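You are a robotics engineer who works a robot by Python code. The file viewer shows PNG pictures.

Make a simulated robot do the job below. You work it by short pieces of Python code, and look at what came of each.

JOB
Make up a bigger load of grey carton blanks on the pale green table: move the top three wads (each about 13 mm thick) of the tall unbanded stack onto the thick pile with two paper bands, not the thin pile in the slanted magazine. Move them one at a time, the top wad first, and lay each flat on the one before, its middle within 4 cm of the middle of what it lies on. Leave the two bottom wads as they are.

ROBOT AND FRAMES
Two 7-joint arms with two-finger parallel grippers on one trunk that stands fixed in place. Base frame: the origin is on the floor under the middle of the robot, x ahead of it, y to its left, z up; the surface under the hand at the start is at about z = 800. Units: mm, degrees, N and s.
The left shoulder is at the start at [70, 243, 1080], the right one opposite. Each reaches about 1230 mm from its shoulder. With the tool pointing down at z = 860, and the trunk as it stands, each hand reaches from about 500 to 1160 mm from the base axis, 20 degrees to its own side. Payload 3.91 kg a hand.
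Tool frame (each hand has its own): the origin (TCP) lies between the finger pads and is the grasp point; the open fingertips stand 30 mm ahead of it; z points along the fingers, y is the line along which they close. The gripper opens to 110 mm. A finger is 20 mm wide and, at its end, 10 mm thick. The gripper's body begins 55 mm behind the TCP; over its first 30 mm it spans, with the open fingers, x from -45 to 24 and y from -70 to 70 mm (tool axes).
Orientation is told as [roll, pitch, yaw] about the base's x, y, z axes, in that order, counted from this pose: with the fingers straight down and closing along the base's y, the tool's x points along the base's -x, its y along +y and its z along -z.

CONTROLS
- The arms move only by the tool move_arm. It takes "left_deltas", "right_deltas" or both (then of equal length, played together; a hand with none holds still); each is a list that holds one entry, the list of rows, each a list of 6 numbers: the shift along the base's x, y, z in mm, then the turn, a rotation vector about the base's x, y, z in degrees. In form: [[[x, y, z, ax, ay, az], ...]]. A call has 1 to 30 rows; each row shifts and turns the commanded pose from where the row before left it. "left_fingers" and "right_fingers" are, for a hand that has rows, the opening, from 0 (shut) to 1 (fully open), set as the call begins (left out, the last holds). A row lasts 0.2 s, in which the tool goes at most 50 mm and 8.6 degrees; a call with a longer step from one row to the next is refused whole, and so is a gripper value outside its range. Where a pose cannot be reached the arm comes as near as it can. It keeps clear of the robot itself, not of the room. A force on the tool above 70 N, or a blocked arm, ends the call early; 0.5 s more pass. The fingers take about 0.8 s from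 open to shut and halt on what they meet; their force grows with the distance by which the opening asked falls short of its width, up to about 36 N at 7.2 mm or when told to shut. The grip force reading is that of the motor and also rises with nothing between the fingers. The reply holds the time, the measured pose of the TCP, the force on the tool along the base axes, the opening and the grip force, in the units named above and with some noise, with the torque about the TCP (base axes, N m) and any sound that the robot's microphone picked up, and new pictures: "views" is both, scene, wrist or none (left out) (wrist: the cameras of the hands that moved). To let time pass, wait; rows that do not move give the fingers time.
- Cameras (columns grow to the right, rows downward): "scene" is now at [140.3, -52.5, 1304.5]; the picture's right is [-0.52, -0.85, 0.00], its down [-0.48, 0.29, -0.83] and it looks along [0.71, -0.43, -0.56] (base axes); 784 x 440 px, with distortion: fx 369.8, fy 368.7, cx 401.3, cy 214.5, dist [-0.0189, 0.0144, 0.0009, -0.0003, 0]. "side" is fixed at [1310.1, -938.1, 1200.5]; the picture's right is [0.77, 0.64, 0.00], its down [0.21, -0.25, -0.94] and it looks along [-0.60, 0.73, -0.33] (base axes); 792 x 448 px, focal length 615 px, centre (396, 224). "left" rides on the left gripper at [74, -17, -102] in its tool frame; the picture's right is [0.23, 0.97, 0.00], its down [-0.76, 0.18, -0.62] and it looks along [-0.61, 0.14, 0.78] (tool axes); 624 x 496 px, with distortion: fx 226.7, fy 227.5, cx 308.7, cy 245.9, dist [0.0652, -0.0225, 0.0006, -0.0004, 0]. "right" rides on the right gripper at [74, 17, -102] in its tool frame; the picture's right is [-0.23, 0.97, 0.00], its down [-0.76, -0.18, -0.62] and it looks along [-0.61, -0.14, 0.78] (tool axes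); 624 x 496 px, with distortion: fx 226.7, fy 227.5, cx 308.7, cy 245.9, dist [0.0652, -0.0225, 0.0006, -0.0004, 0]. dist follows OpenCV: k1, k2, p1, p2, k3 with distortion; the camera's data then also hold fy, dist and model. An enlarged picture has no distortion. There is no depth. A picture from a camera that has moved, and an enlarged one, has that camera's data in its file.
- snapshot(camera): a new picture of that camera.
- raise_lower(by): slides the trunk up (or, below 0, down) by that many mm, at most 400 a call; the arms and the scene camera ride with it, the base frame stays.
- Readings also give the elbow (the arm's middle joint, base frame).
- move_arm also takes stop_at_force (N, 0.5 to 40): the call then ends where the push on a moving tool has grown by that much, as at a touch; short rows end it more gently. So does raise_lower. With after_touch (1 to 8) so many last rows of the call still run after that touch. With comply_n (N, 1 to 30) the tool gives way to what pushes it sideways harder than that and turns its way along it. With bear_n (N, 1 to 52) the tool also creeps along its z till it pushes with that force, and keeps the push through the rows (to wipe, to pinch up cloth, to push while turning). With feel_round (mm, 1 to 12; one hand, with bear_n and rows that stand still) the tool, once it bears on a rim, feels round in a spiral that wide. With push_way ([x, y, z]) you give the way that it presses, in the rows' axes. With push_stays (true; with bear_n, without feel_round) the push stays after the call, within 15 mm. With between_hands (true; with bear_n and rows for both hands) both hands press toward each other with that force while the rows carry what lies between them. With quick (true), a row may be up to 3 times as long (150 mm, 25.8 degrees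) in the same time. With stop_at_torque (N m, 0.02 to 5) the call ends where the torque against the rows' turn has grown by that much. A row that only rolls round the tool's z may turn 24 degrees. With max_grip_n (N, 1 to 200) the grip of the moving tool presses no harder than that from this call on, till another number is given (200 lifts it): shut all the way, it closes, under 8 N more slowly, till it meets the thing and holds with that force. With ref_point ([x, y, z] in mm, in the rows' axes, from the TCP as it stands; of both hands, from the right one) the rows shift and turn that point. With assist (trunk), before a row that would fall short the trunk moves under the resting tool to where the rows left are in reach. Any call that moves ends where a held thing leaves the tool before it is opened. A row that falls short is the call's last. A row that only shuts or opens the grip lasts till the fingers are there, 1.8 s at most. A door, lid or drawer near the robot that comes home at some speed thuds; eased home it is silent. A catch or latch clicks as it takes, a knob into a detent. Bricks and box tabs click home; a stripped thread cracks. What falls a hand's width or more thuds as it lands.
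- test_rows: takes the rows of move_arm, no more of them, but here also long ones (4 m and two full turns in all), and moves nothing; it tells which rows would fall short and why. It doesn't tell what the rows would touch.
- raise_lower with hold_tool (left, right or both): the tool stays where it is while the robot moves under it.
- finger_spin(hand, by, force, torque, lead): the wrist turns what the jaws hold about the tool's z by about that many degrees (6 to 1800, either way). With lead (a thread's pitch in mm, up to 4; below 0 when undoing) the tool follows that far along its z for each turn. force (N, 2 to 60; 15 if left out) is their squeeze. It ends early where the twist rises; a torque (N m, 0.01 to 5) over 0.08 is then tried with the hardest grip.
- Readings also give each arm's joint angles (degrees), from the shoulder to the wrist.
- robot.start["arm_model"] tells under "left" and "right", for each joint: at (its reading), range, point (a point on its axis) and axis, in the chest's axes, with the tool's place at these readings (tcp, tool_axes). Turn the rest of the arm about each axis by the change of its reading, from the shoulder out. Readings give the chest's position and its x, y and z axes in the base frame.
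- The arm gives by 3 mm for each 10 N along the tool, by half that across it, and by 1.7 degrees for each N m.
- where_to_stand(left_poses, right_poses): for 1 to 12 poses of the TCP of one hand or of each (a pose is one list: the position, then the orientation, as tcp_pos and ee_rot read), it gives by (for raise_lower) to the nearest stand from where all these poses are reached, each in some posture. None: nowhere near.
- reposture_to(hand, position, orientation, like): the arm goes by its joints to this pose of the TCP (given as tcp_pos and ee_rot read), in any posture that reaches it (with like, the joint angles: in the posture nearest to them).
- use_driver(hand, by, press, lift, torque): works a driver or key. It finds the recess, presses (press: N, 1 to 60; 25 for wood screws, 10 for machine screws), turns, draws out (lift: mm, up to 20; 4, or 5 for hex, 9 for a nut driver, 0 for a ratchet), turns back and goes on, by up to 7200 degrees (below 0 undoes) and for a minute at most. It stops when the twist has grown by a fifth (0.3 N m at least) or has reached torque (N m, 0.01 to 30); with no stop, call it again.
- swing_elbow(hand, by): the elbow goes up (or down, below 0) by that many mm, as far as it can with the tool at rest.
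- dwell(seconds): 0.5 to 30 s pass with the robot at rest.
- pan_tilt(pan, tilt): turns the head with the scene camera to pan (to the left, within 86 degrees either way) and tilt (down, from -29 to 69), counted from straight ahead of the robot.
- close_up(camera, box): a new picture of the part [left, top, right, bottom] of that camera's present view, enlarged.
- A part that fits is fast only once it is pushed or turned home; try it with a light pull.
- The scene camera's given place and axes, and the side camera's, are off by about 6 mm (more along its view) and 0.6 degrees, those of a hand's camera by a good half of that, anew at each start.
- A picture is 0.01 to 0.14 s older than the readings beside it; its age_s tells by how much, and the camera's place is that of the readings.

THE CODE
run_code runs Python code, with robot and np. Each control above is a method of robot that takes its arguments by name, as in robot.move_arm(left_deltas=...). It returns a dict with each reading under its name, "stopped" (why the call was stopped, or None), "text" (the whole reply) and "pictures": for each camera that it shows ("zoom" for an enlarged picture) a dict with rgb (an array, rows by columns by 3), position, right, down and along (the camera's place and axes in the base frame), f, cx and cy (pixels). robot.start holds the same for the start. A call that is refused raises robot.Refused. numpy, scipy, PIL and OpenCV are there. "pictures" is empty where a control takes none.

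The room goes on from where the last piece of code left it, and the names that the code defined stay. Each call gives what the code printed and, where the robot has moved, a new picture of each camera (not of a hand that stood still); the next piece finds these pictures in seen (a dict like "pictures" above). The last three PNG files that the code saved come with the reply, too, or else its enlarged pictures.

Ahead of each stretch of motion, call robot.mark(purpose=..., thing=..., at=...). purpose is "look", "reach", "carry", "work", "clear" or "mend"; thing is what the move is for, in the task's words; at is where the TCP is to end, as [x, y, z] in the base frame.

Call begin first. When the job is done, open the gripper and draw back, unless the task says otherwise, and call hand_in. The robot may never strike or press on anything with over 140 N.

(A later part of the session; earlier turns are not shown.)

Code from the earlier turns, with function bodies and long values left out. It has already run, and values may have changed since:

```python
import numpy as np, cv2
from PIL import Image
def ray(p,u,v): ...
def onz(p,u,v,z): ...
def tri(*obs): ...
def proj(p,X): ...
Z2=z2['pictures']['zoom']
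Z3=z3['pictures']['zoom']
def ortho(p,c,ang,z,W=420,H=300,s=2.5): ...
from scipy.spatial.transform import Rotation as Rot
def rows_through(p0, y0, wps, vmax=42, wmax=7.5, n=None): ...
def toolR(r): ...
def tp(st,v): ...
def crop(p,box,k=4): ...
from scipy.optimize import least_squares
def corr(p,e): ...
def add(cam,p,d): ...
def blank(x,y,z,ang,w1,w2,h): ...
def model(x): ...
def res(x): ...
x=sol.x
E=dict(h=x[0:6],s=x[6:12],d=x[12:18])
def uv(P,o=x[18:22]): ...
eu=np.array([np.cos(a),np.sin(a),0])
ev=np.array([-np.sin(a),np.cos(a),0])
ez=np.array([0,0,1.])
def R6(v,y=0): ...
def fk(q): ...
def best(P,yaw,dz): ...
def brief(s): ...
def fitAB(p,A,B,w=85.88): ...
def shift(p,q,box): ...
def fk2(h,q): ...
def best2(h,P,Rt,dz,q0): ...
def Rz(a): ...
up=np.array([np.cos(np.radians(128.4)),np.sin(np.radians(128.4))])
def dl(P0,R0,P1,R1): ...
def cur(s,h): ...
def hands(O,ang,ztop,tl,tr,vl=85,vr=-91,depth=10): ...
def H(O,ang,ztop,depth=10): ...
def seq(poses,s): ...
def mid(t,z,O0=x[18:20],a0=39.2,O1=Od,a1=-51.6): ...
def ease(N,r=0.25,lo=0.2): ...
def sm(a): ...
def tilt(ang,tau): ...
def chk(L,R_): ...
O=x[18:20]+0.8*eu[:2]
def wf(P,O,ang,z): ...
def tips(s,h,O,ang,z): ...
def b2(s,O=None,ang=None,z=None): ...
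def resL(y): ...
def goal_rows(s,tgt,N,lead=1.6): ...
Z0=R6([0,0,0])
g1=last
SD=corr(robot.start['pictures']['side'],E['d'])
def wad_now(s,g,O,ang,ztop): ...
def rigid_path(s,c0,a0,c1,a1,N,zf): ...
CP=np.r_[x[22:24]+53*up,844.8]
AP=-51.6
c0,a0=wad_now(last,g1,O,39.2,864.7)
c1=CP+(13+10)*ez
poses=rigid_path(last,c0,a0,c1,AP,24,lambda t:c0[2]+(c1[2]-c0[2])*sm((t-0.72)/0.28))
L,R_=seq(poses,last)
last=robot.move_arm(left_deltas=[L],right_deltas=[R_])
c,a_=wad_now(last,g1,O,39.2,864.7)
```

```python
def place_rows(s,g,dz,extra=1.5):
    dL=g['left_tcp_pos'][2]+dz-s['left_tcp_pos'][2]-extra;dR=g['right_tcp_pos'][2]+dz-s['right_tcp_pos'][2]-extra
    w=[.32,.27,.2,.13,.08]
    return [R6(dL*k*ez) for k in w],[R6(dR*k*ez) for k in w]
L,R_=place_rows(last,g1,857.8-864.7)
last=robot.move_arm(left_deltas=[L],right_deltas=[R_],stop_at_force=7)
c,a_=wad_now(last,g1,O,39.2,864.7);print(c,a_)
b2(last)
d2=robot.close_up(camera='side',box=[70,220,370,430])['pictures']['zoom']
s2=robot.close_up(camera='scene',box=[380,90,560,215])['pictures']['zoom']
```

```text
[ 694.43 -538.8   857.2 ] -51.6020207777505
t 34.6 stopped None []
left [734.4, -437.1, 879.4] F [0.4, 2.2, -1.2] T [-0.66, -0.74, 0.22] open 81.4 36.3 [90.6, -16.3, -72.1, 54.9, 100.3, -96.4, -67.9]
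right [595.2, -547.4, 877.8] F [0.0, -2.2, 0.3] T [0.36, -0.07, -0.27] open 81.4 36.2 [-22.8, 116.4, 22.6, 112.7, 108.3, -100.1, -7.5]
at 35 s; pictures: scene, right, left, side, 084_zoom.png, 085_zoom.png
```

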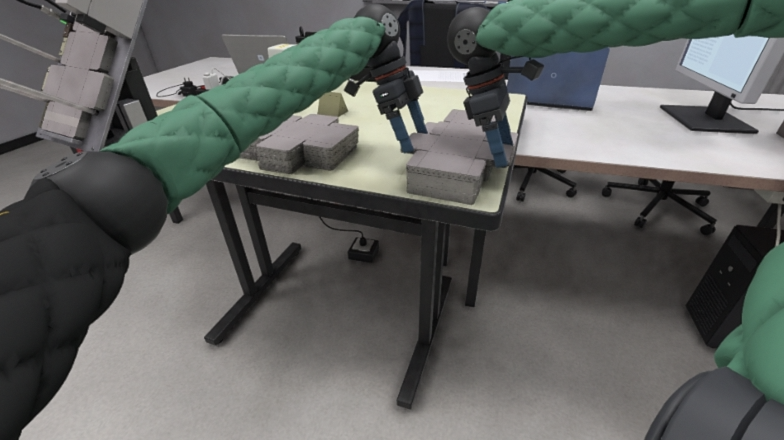

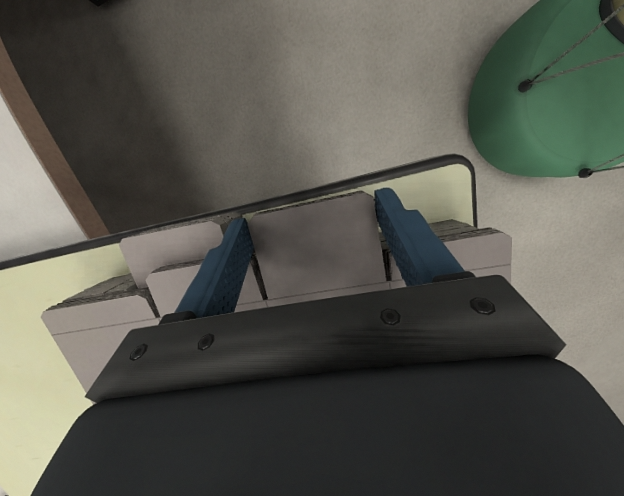

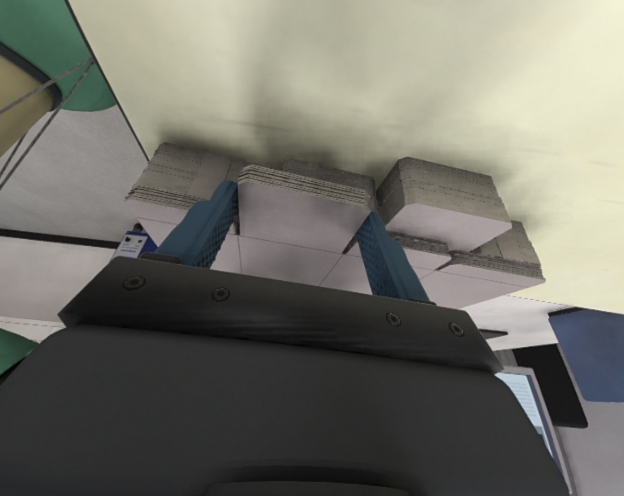

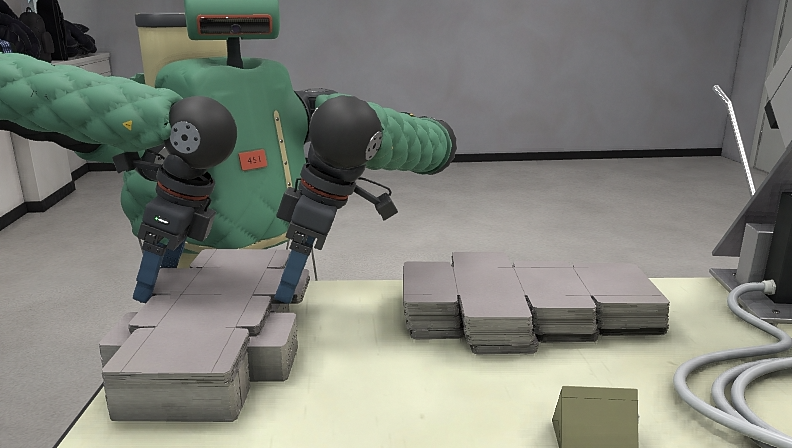

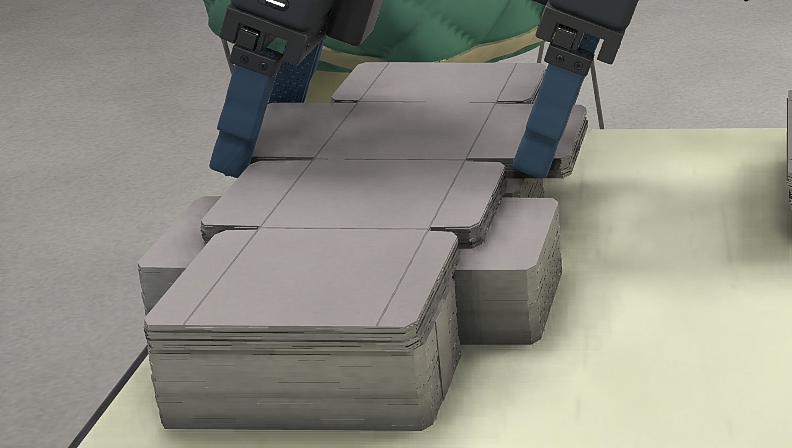

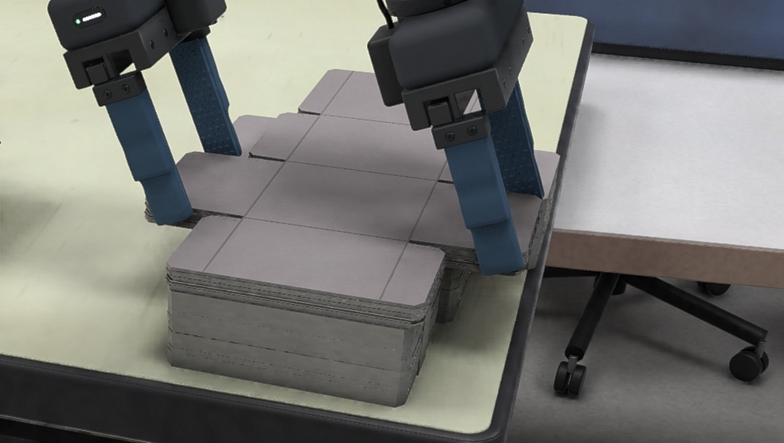

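```python
p1=last
robot.mark(purpose='clear',thing='top wad (first)',at=list(last['right_tcp_pos']))
last=robot.move_arm(left_deltas=[[Z0]],right_deltas=[[Z0]],left_fingers=0.9,right_fingers=0.9)
b2(last)
d2=robot.close_up(camera='side',box=[390,220,690,390])['pictures']['zoom']
s2=robot.close_up(camera='scene',box=[225,95,375,180])['pictures']['zoom']
Image.fromarray(ortho(corr(d2,E['d']),x[18:20],39.2,851.8,W=400,H=260,s=2.5)).save('o1.png')
Image.fromarray(ortho(corr(s2,E['s']),x[18:20],39.2,851.8,W=400,H=260,s=2.5)).save('o2.png')
Image.fromarray(np.vstack([d2['rgb'][:,:784],s2['rgb'][:,:784]])).save('o3.png')
```

```text
t 36.0 stopped None []
left [733.7, -437.5, 879.2] F [0.55, -0.19, -0.37] T [0.03, 0.0, 0.03] open 98.6 0.1 [90.6, -16.3, -72.1, 54.9, 100.3, -96.4, -67.7]
right [594.0, -548.4, 880.3] F [-0.41, 0.31, -1.05] T [0.0, 0.03, 0.02] open 98.8 0.1 [-22.9, 116.5, 22.6, 112.5, 108.3, -100.2, -7.8]
at 36 s; pictures: scene, right, left, side, o1.png, o2.png, o3.png
```

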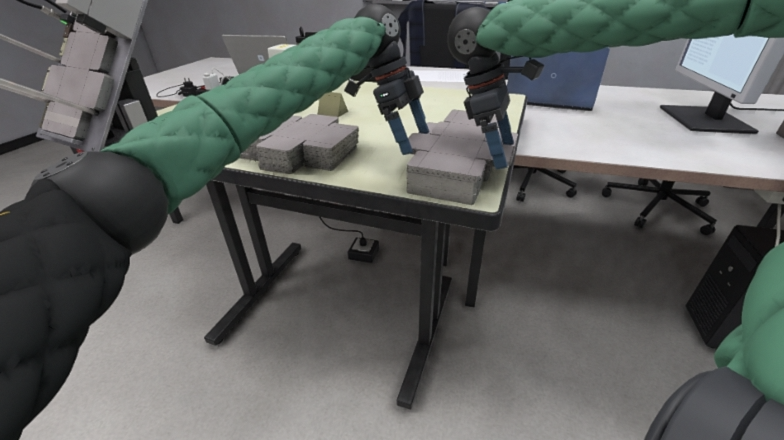

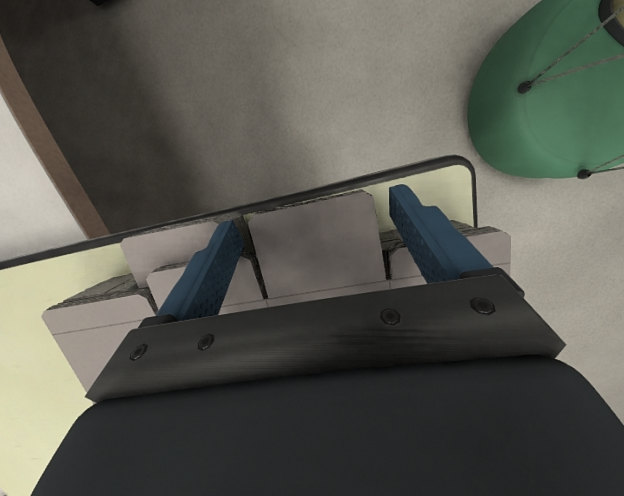

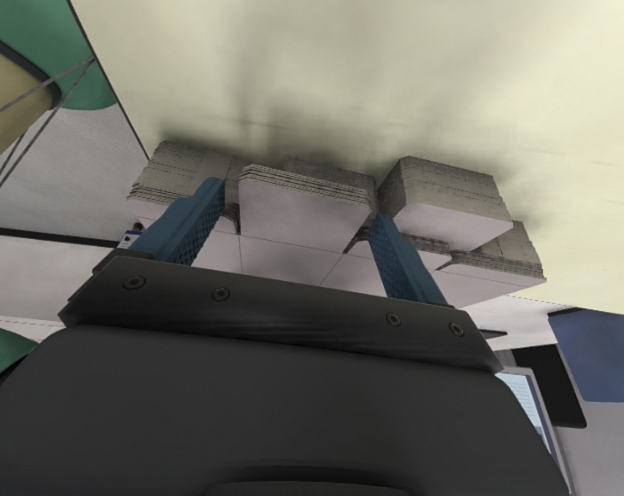

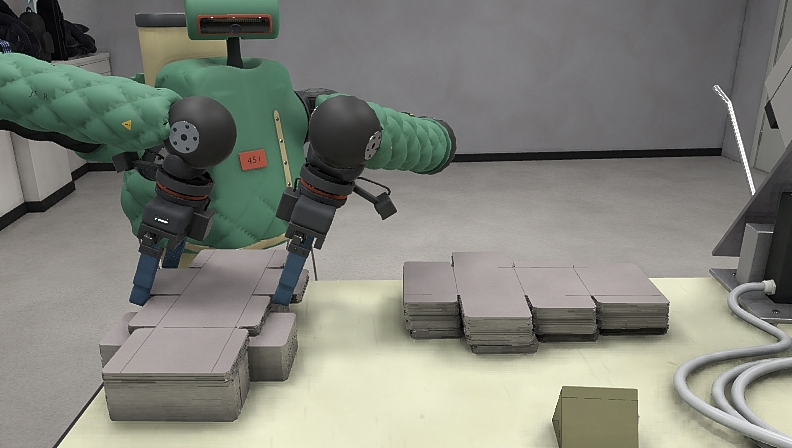

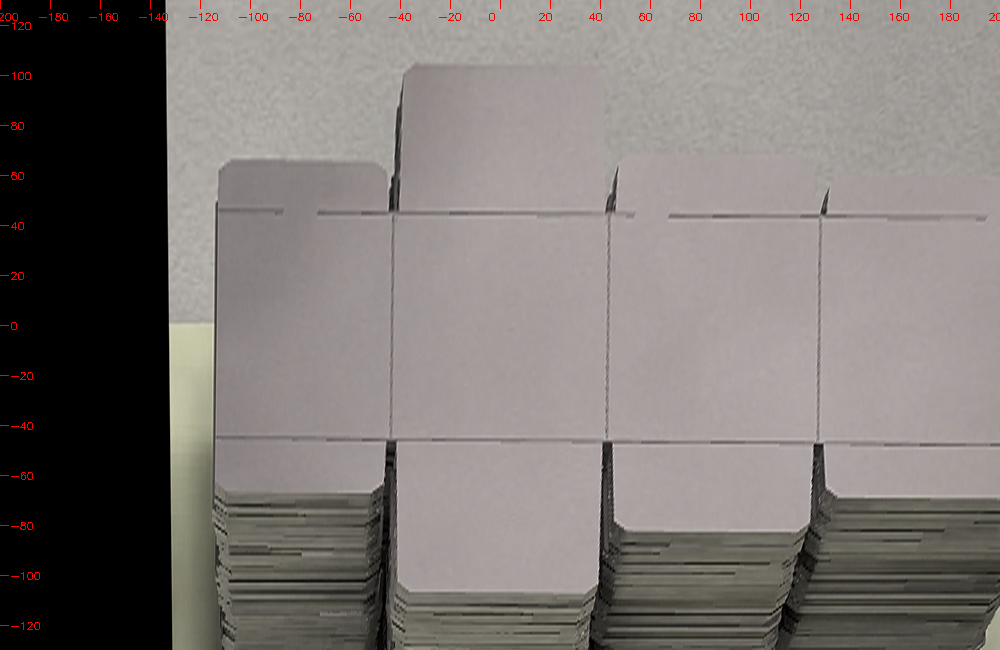

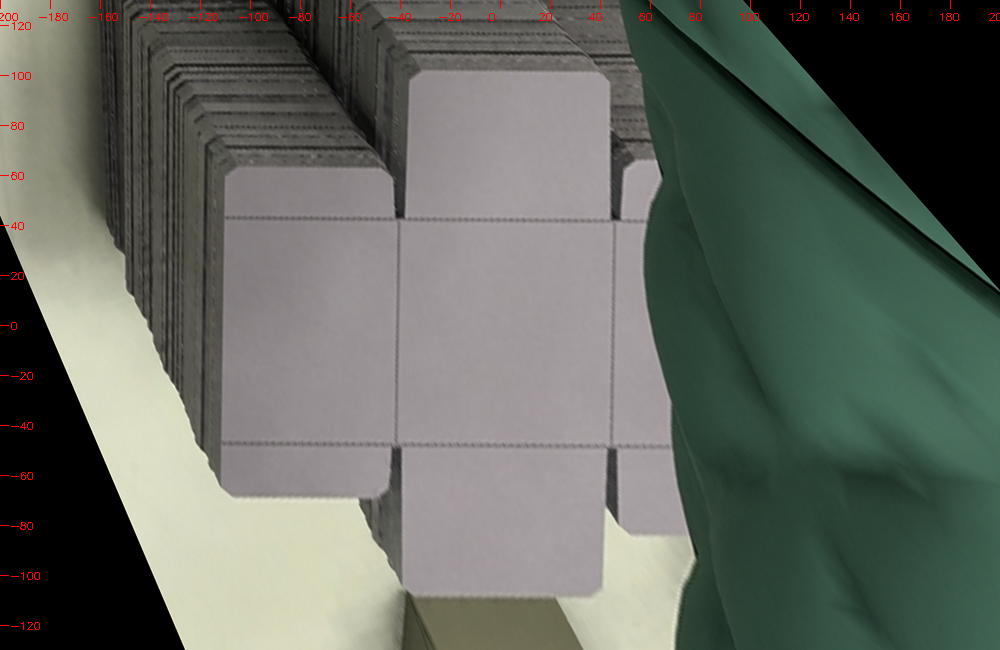

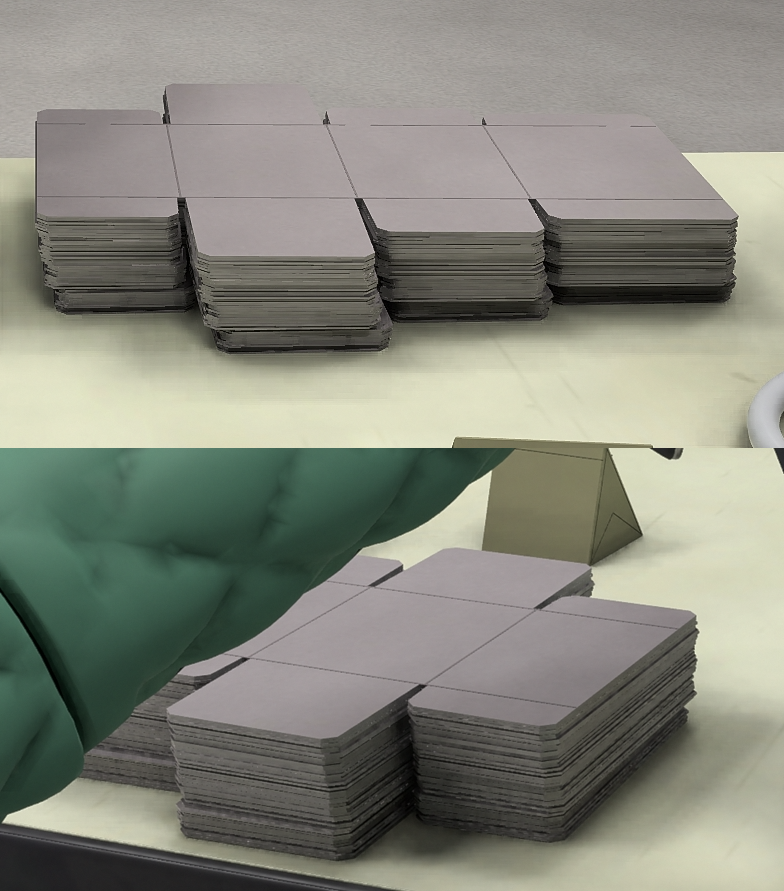

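```python
def back_path(s,T,da,N=22,lift=32):
    pl,rl=cur(s,'left');pr,rr=cur(s,'right');m0=(pl+pr)/2;m1=(T[0]+T[2])/2
    W1=Rz(da);res_=[T[0]-(m1+W1@(pl-m0)),Rot.from_matrix(T[1]@(W1@rl).T).as_rotvec(),T[2]-(m1+W1@(pr-m0)),Rot.from_matrix(T[3]@(W1@rr).T).as_rotvec()]
    e=np.r_[0,0,ease(N-2,0.25,0.15)];poses=[];zt=max(m0[2]+lift,m1[2]+8)
    for i in range(1,N+1):
        t=e[i];W=Rz(da*t);m=m0+t*(m1-m0)
        m[2]=m0[2]+(zt-m0[2])*np.sin(min(1,i/4)*np.pi/2)+(m1[2]-zt)*sm((t-0.5)/0.5)
        poses.append((m+W@(pl-m0)+t*res_[0],Rot.from_rotvec(t*res_[1]).as_matrix()@W@rl,m+W@(pr-m0)+t*res_[2],Rot.from_rotvec(t*res_[3]).as_matrix()@W@rr))
    return poses
O2=x[18:20]+0.8*eu[:2]-1.0*ev[:2];A2=38.8;Z2t=851.8
T=H(O2,A2,Z2t+24)
poses=back_path(last,T,A2-AP,N=20)
L,R_=seq(poses,last);chk(L+[R6(-24*ez)],R_+[R6(-24*ez)])
print(np.array([np.r_[p[0],p[2]] for p in poses])[[0,1,2,3,5,8,11,14,17,19]])
```

```text
L 21 24.3 6.3; R 21 34.0 6.3; every row is in reach
[[ 733.7  -437.5   891.45  594.   -548.4   892.55]
 [ 733.7  -437.5   901.83  594.   -548.4   902.93]
 [ 736.57 -431.6   908.77  599.96 -546.29  909.85]
 [ 741.54 -421.24  911.23  610.66 -542.44  912.27]
 [ 756.95 -388.01  911.28  647.07 -528.68  912.22]
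 [ 785.04 -324.42  911.4   727.44 -493.91  912.1 ]
 [ 809.94 -270.08  910.74  811.   -449.89  911.21]
 [ 834.83 -225.53  903.09  894.56 -396.08  903.33]
 [ 857.23 -196.24  897.7   960.12 -345.58  897.76]
 [ 864.07 -189.08  897.36  977.79 -330.53  897.36]]
at 36 s; pictures: scene, side
```

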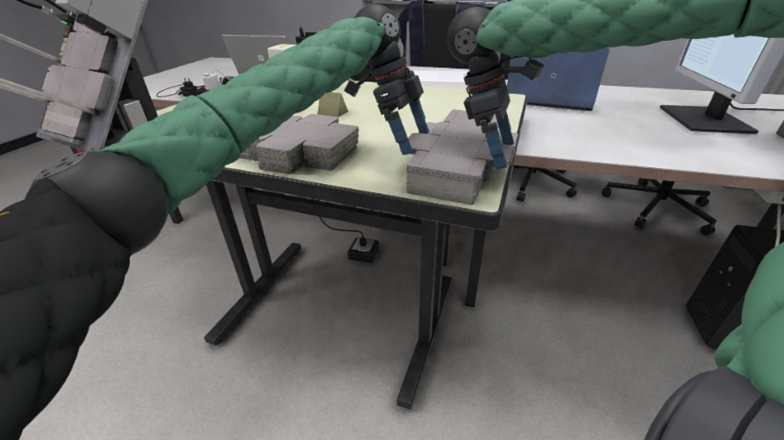

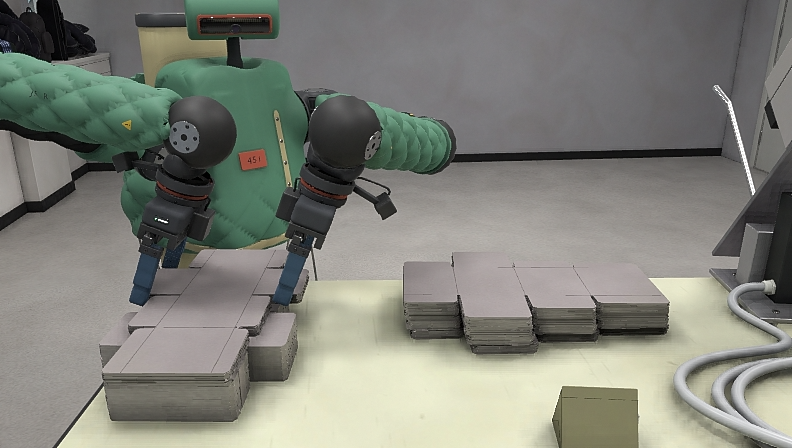

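```python
robot.mark(purpose='reach',thing='second wad of the tall unbanded stack',at=(T[2]-24*ez).tolist())
last=robot.move_arm(left_deltas=[L],right_deltas=[R_])
b2(last,O2,A2,Z2t)
hl=robot.close_up(camera='left',box=[180,130,460,352])['pictures']['zoom']
hr=robot.close_up(camera='right',box=[180,130,460,352])['pictures']['zoom']
d3=robot.close_up(camera='side',box=[70,220,370,430])['pictures']['zoom']
```

```text
t 40.4 stopped None []
left [865.5, -187.7, 899.8] F [0.1, -0.6, -0.7] T [-0.02, 0.02, 0.01] open 98.6 0.0 [92.8, 11.2, -76.8, 80.5, 83.5, -82.5, 17.7]
     tip u 1.8 v 85.2 low 16.4 yaw -0.2 roll -0.4
right [978.6, -328.7, 893.0] F [-0.5, 1.2, 0.0] T [-0.01, 0.0, 0.01] open 98.8 0.1 [-61.8, 146.1, 58.4, 76.0, 93.2, -80.7, -91.3]
     tip u 1.6 v -95.7 low 9.6 yaw -0.3 roll -0.2
at 40 s; pictures: scene, right, left, side, 094_zoom.png, 095_zoom.png, 096_zoom.png
```

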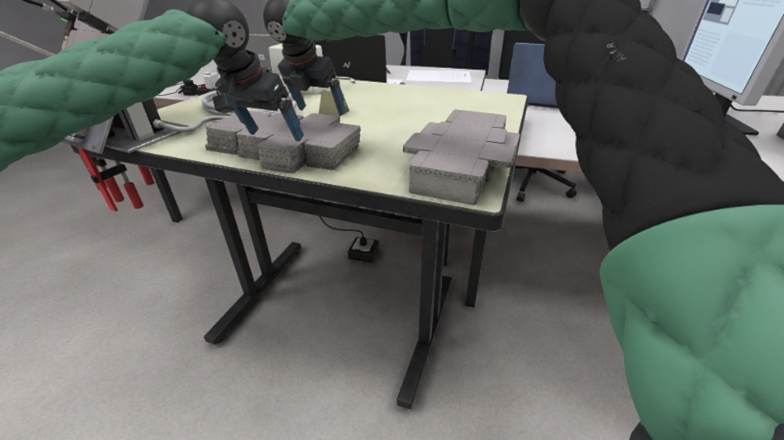

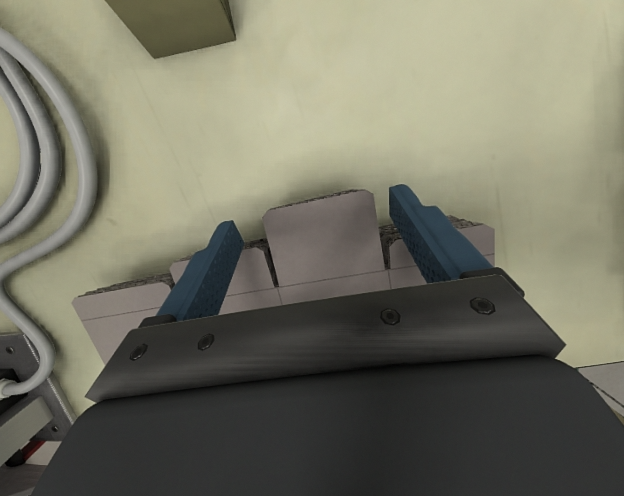

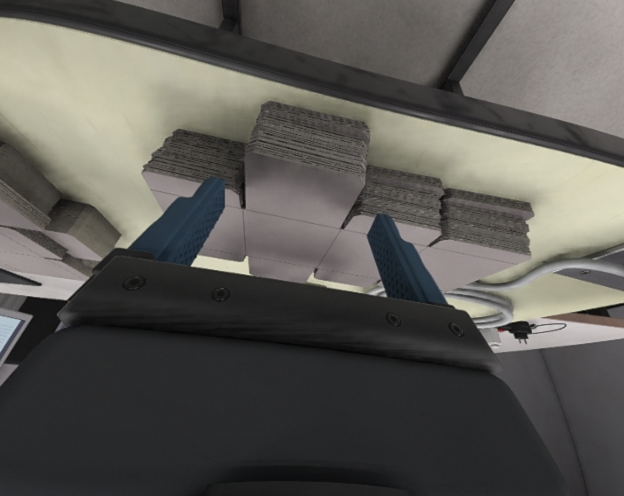

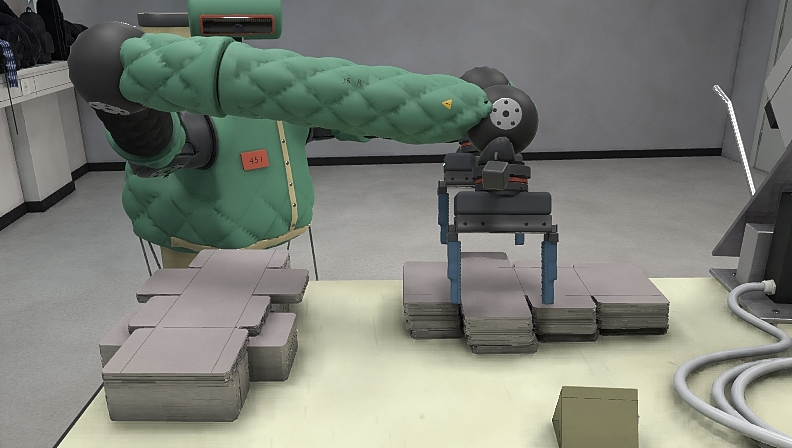

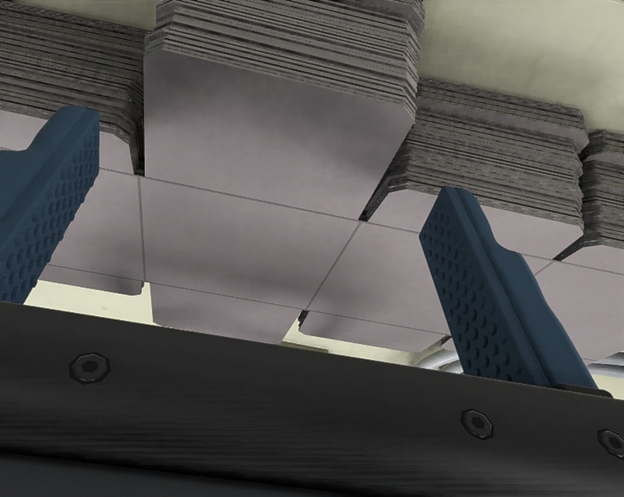

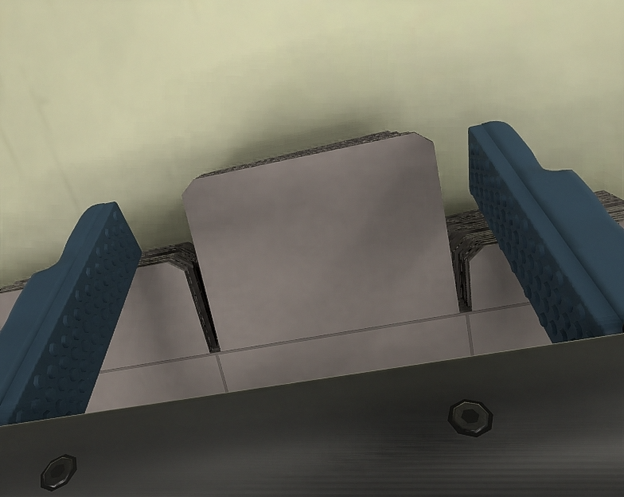

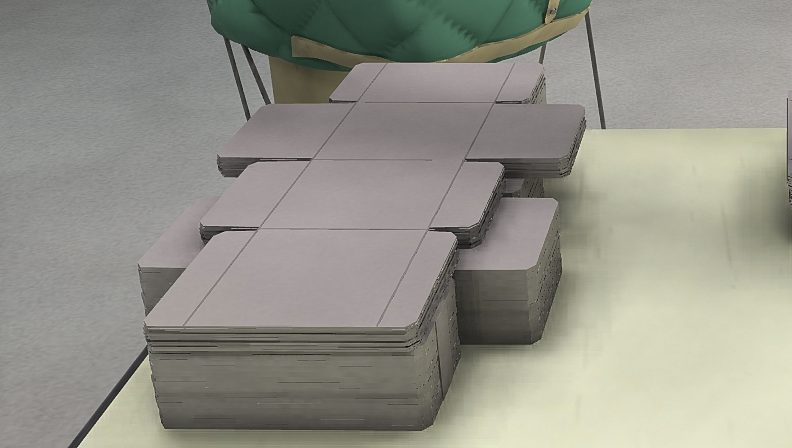

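```python
def fitW(p,e,obs,O,ang,z):
    q=corr(p,e)
    def f(y): return np.concatenate([proj(q,np.r_[O,z]+Rz(ang)@(Rz(y[3])@np.r_[v,0]+y[:3]))[0]-u_ for v,u_ in obs])
    s_=least_squares(f,np.zeros(4));return s_.x,np.abs(s_.fun).max().round(1)
NEAR=[(-42.9,45.7),(42.9,45.7),(127.2,45.7),(-42.9,-45.7),(42.9,-45.7),(127.2,-45.7)]
print('left',fitW(hl,E['l'],list(zip(NEAR,[(139,175),(361,220),(553,260),(145,282),(307,310),(450,336)])),O2,A2,Z2t))
print('right',fitW(hr,E['h'],list(zip([(42.9,-45.7),(-42.9,-45.7)],[(217,353),(466,312)])),O2,A2,Z2t))
q=corr(hr,E['h'])
for n,p_ in dict(mid=(169,262),end=(485,245),f1=(194,179),f2=(419,134),c1=(182,196),c2=(433,143)).items(): print(n,wf(onz(q,*p_,Z2t),O2,A2,Z2t))
```

```text
left (array([-3.43, -0.12, -0.27, -0.13]), np.float64(1.8))
right (array([ 1.34, -0.23, -1.27, -0.03]), np.float64(0.0))
mid [ 51.27 -81.84   0.  ]
end [-49.8  -67.85   0.  ]
f1 [  35.53 -106.76    0.  ]
f2 [ -34.94 -105.65    0.  ]
c1 [  40.83 -102.32    0.  ]
c2 [ -38.57 -102.18    0.  ]
at 40 s; pictures: none, as the robot has not moved
```

```python
Z2t=851.4;VL=85;VR=-98.5
T=H(O2,A2,Z2t,depth=9.3);T[0]=T[0]-1.7*eu;T[2]=T[2]-0.2*eu
L,R_=goal_rows(last,T,5)
robot.mark(purpose='reach',thing='second wad of the tall unbanded stack',at=T[2].tolist())
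last=robot.move_arm(left_deltas=[L],right_deltas=[R_],stop_at_force=6)
b2(last,O2,A2,Z2t)
s2=robot.close_up(camera='scene',box=[230,105,340,175])['pictures']['zoom']
d2=robot.close_up(camera='side',box=[430,265,580,350])['pictures']['zoom']
```

```text
t 42.0 stopped None []
left [862.2, -190.5, 873.7] F [1.4, 0.2, -0.6] T [0.0, 0.01, 0.05] open 98.6 0.1 [91.3, 11.5, -77.7, 82.1, 81.3, -81.3, 19.1]
     tip u -2.2 v 84.9 low -9.3 yaw 0.1 roll 0.3
right [978.3, -333.5, 874.8] F [-0.2, -0.1, -0.7] T [0.0, -0.01, 0.01] open 98.8 0.1 [-62.5, 145.4, 57.9, 76.8, 92.8, -79.0, -91.0]
     tip u -1.3 v -99.1 low -8.2 yaw 0.1 roll 0.4
at 42 s; pictures: scene, right, left, side, 099_zoom.png, 100_zoom.png
```

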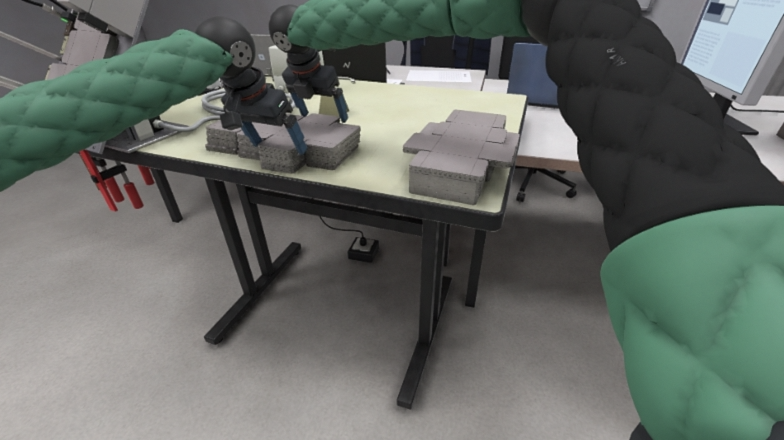

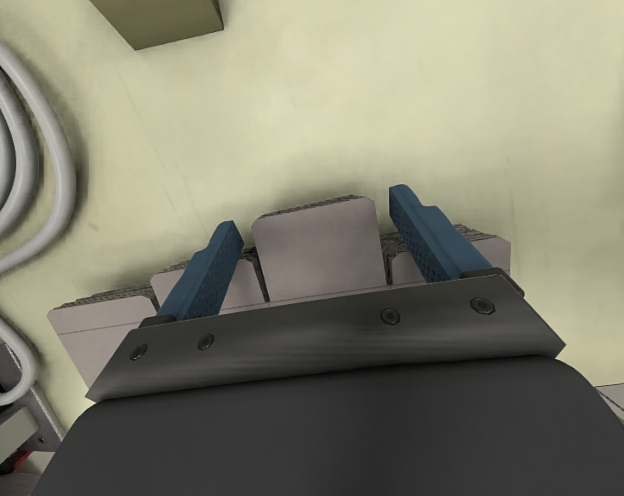

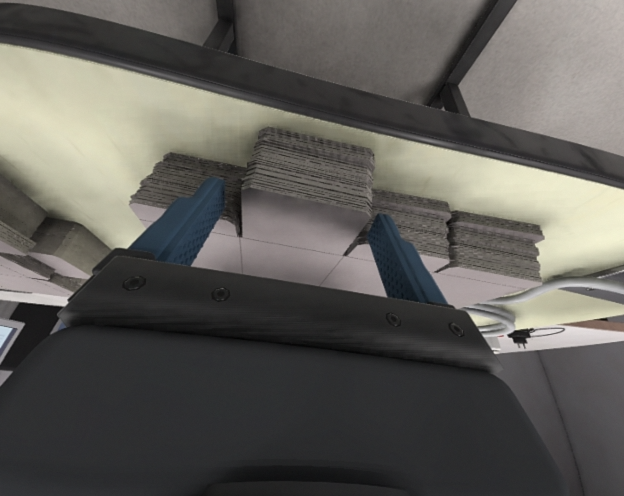

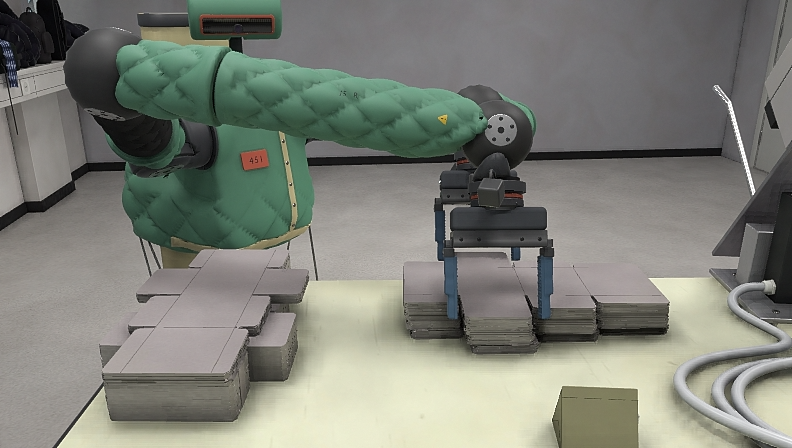

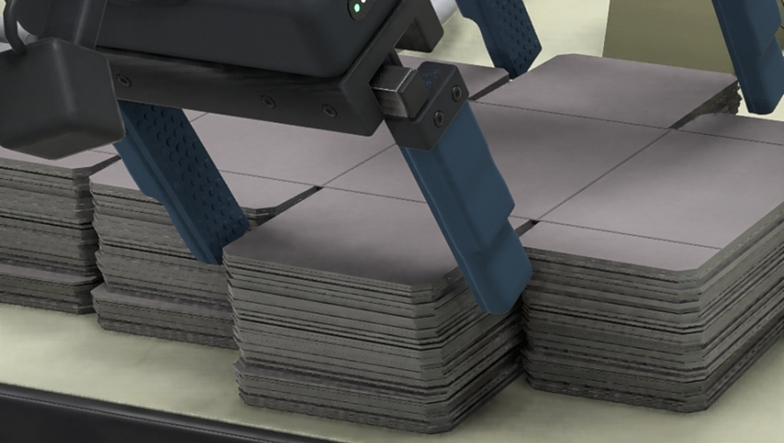

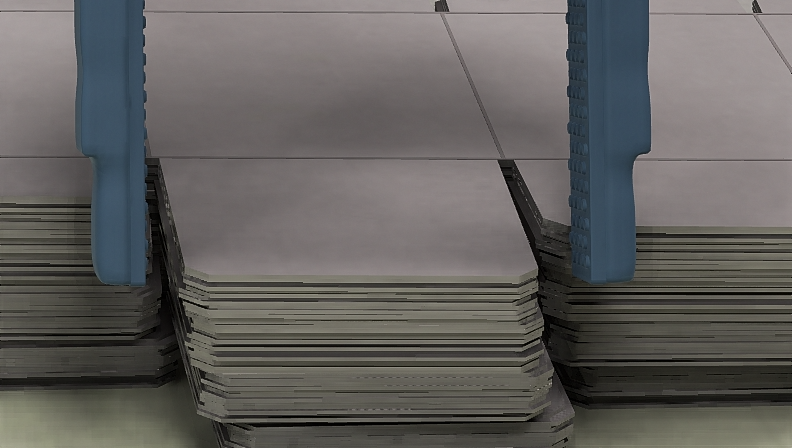

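```python
last=robot.move_arm(left_deltas=[[Z0]*4],right_deltas=[[R6(-1.2*ez+0.7*ev)]+[Z0]*3],left_fingers=0.0,right_fingers=0.0)
b2(last,O2,A2,Z2t);g2=last
if 76<last['left_opening']<86 and 76<last['right_opening']<86 and min(last['left_grip_force'],last['right_grip_force'])>30:
    robot.mark(purpose='carry',thing='second wad',at=(np.array(last['right_tcp_pos'])+30*ez).tolist())
    up_=[R6(d*ez) for d in(3,7,9,7,4)]
    last=robot.move_arm(left_deltas=[up_],right_deltas=[up_])
    b2(last,O2,A2,Z2t)
d2=robot.close_up(camera='side',box=[390,200,690,370])['pictures']['zoom']
```

```text
t 43.1 stopped None []
left [862.8, -190.7, 871.3] F [2.0, -0.56, -0.07] T [0.04, 0.15, 0.1] open 82.0 35.9 [91.3, 11.5, -77.7, 82.0, 81.3, -81.3, 19.2]
     tip u -1.8 v 84.3 low -11.6 yaw 0.2 roll 0.3
right [978.1, -333.0, 872.1] F [-2.26, 0.26, 0.26] T [0.07, -0.25, 0.02] open 81.7 35.7 [-62.6, 145.3, 57.9, 76.9, 92.9, -78.9, -91.0]
     tip u -1.2 v -98.5 low -10.9 yaw 0.3 roll 0.2
t 44.5 stopped None []
left [860.8, -189.7, 901.5] F [4.8, -2.4, -2.3] T [-0.24, -0.05, 0.24] open 82.0 35.9 [92.7, 11.1, -76.3, 81.2, 82.4, -83.0, 19.0]
     tip u -2.8 v 86.3 low 18.6 yaw 0.3 roll 0.1
right [977.5, -333.7, 902.7] F [-5.9, 3.0, -2.5] T [0.11, 0.17, 0.05] open 81.7 36.3 [-61.0, 145.8, 58.2, 75.7, 94.3, -80.7, -92.6]
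     tip u -2.1 v -98.5 low 19.7 yaw 0.3 roll 0.2
at 44 s; pictures: scene, right, left, side, 104_zoom.png
```

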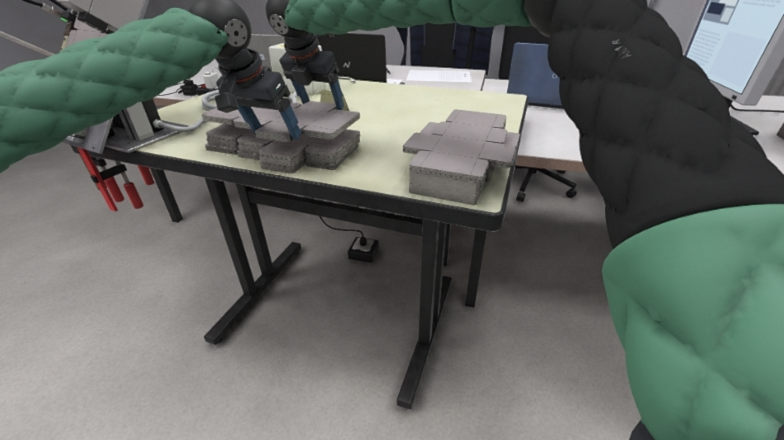

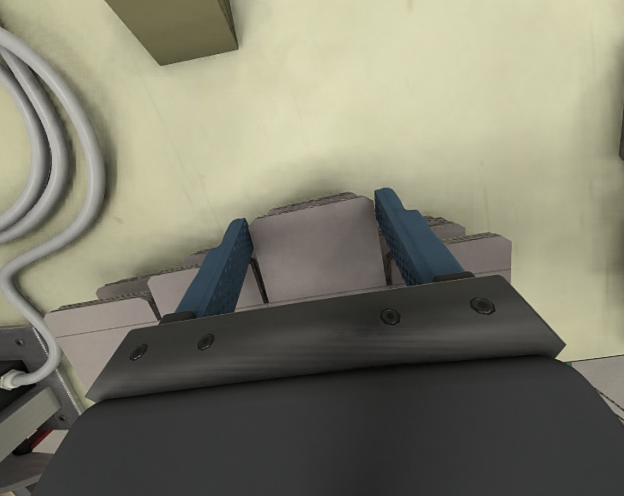

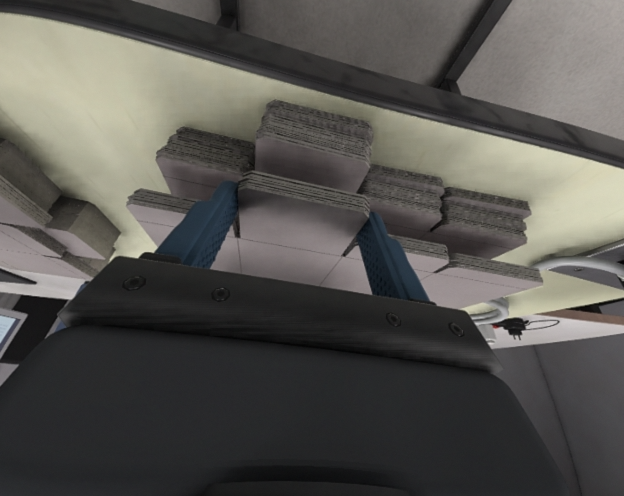

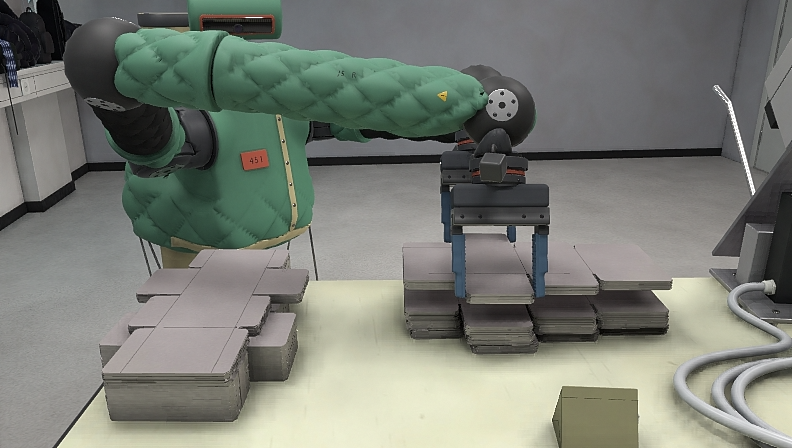

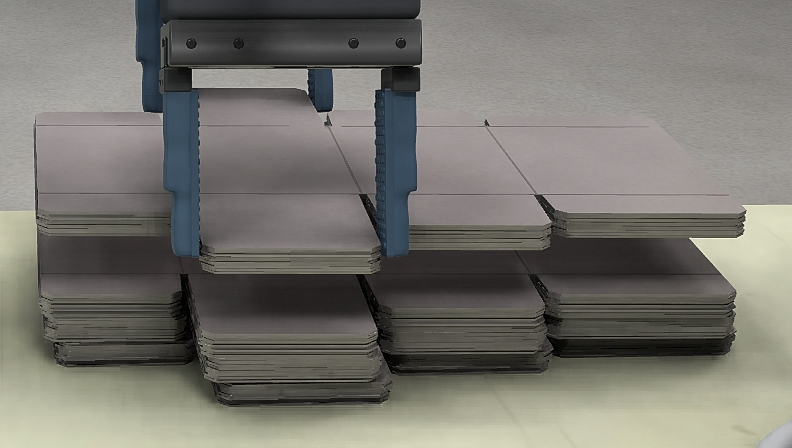

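```python
c0,a0=wad_now(last,g2,O2,A2,Z2t);print(c0,a0)
c1=CP+(26+10)*ez;zt=c1[2]+11
poses=rigid_path(last,c0,a0,c1,AP,22,lambda t:c0[2]+(zt-c0[2])*sm(t/0.25)+(c1[2]-zt)*sm((t-0.75)/0.25))
L,R_=seq(poses,last)
tr_=robot.test_rows(left_deltas=[L+[R6(-14*ez)]],right_deltas=[R_+[R6(-14*ez)]])['text'];print(tr_)
if 'every row is in reach' in tr_:
    robot.mark(purpose='carry',thing='second wad onto the first on the banded pile',at=(poses[-1][2]-10*ez).tolist())
    last=robot.move_arm(left_deltas=[L],right_deltas=[R_])
    c,a_=wad_now(last,g2,O2,A2,Z2t);print(c,a_,CP)
    b2(last)
    d2=robot.close_up(camera='side',box=[70,220,370,430])['pictures']['zoom']
    s2=robot.close_up(camera='scene',box=[380,90,560,215])['pictures']['zoom']
```

```text
[ 965.15 -230.09  881.8 ] 38.80541788737965
every row is in reach
[ 695.59 -538.84  881.7 ] -51.716919515952114 [ 694.29 -538.77  844.8 ]
t 49.3 stopped None []
left [736.5, -435.2, 901.1] F [-2.3, -0.5, 0.1] T [-0.13, 0.17, 0.07] open 82.0 35.7 [91.7, -16.5, -71.0, 53.8, 101.5, -97.5, -68.3]
right [592.3, -549.9, 902.9] F [2.2, 0.3, -4.3] T [0.19, 0.12, -0.32] open 81.7 36.0 [-20.2, 117.6, 21.6, 112.1, 110.1, -101.4, -8.3]
at 49 s; pictures: scene, right, left, side, 108_zoom.png, 109_zoom.png
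```

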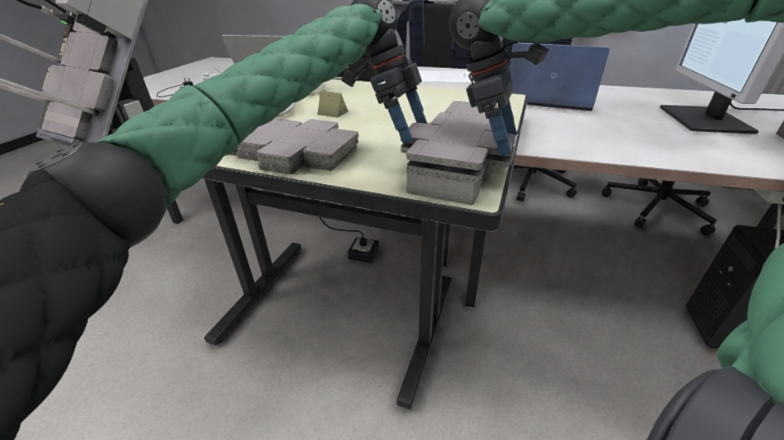

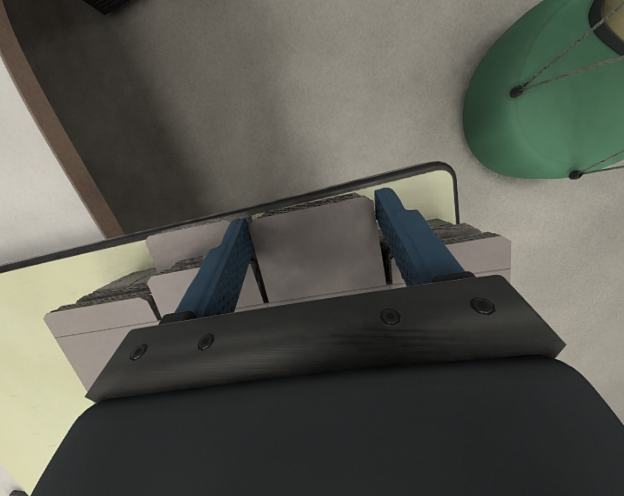

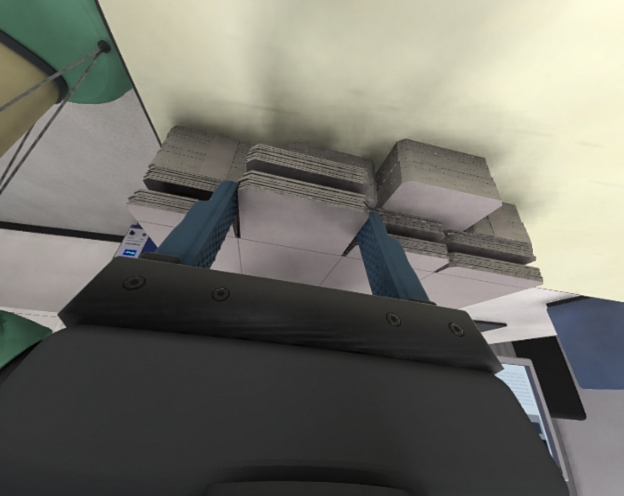

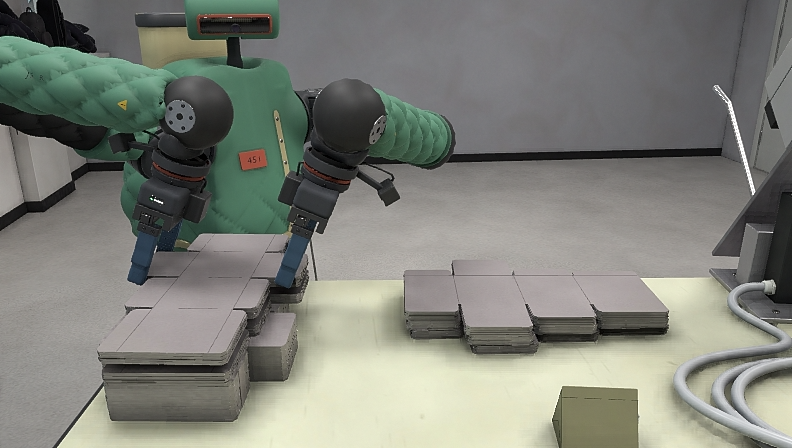

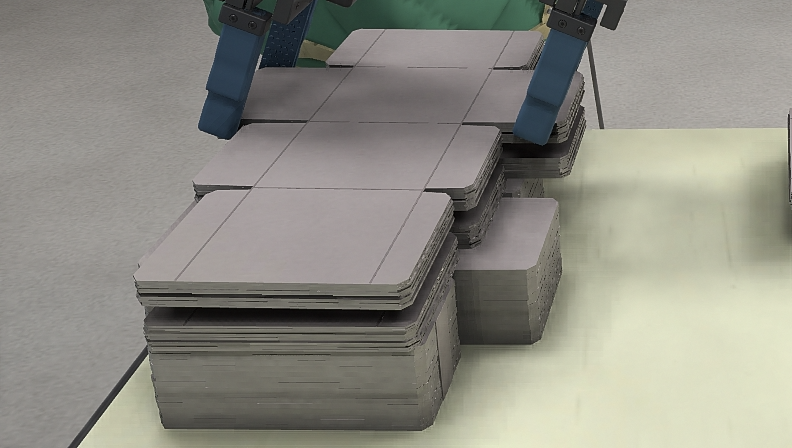

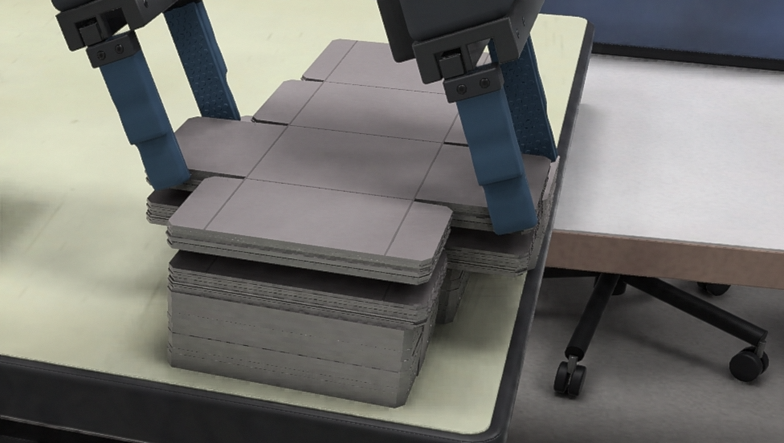

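```python
L,R_=place_rows(last,g2,870.6-Z2t,extra=1.0)
last=robot.move_arm(left_deltas=[L],right_deltas=[R_],stop_at_force=7)
c,a_=wad_now(last,g2,O2,A2,Z2t);print(c,a_)
b2(last)
fz=last['left_force'][2]+last['right_force'][2];print(fz)
if fz>-2.2:
    robot.mark(purpose='clear',thing='second wad',at=list(last['right_tcp_pos']))
    last=robot.move_arm(left_deltas=[[Z0]],right_deltas=[[Z0]],left_fingers=0.9,right_fingers=0.9)
    b2(last)
d3=robot.close_up(camera='side',box=[70,220,370,430])['pictures']['zoom']
d2=robot.close_up(camera='side',box=[390,220,690,390])['pictures']['zoom']
s2=robot.close_up(camera='scene',box=[225,95,375,180])['pictures']['zoom']
Image.fromarray(ortho(corr(d2,E['d']),x[18:20],39.2,838.6,W=400,H=260,s=2.5)).save('o1.png')
Image.fromarray(ortho(corr(s2,E['s']),x[18:20],39.2,838.6,W=400,H=260,s=2.5)).save('o2.png')
Image.fromarray(np.vstack([d2['rgb'][:,:784],d3['rgb'][:,:784]])).save('o3.png')
```

```text
[ 694.09 -539.49  871.25] -52.2734846573707
t 50.5 stopped None []
left [736.2, -436.1, 890.8] F [-2.3, 1.5, 5.6] T [0.77, 0.43, -0.22] open 82.0 36.3 [91.0, -16.4, -71.4, 54.3, 100.7, -97.0, -68.5]
right [590.5, -549.7, 892.3] F [4.2, -0.1, 2.9] T [0.45, 0.21, -0.65] open 81.7 36.4 [-20.6, 117.0, 21.1, 112.8, 109.1, -100.2, -7.6]
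8.5
t 52.0 stopped None []
left [734.9, -435.1, 890.8] F [0.04, -0.21, -0.17] T [0.02, 0.03, -0.03] open 98.5 0.0 [91.0, -16.3, -71.3, 54.5, 100.7, -97.1, -68.3]
right [589.9, -550.6, 892.0] F [0.12, 0.31, -0.89] T [-0.02, 0.02, -0.02] open 98.7 0.0 [-20.5, 117.0, 21.1, 112.8, 109.2, -100.4, -7.7]
at 52 s; pictures: scene, right, left, side, o1.png, o2.png, o3.png
```

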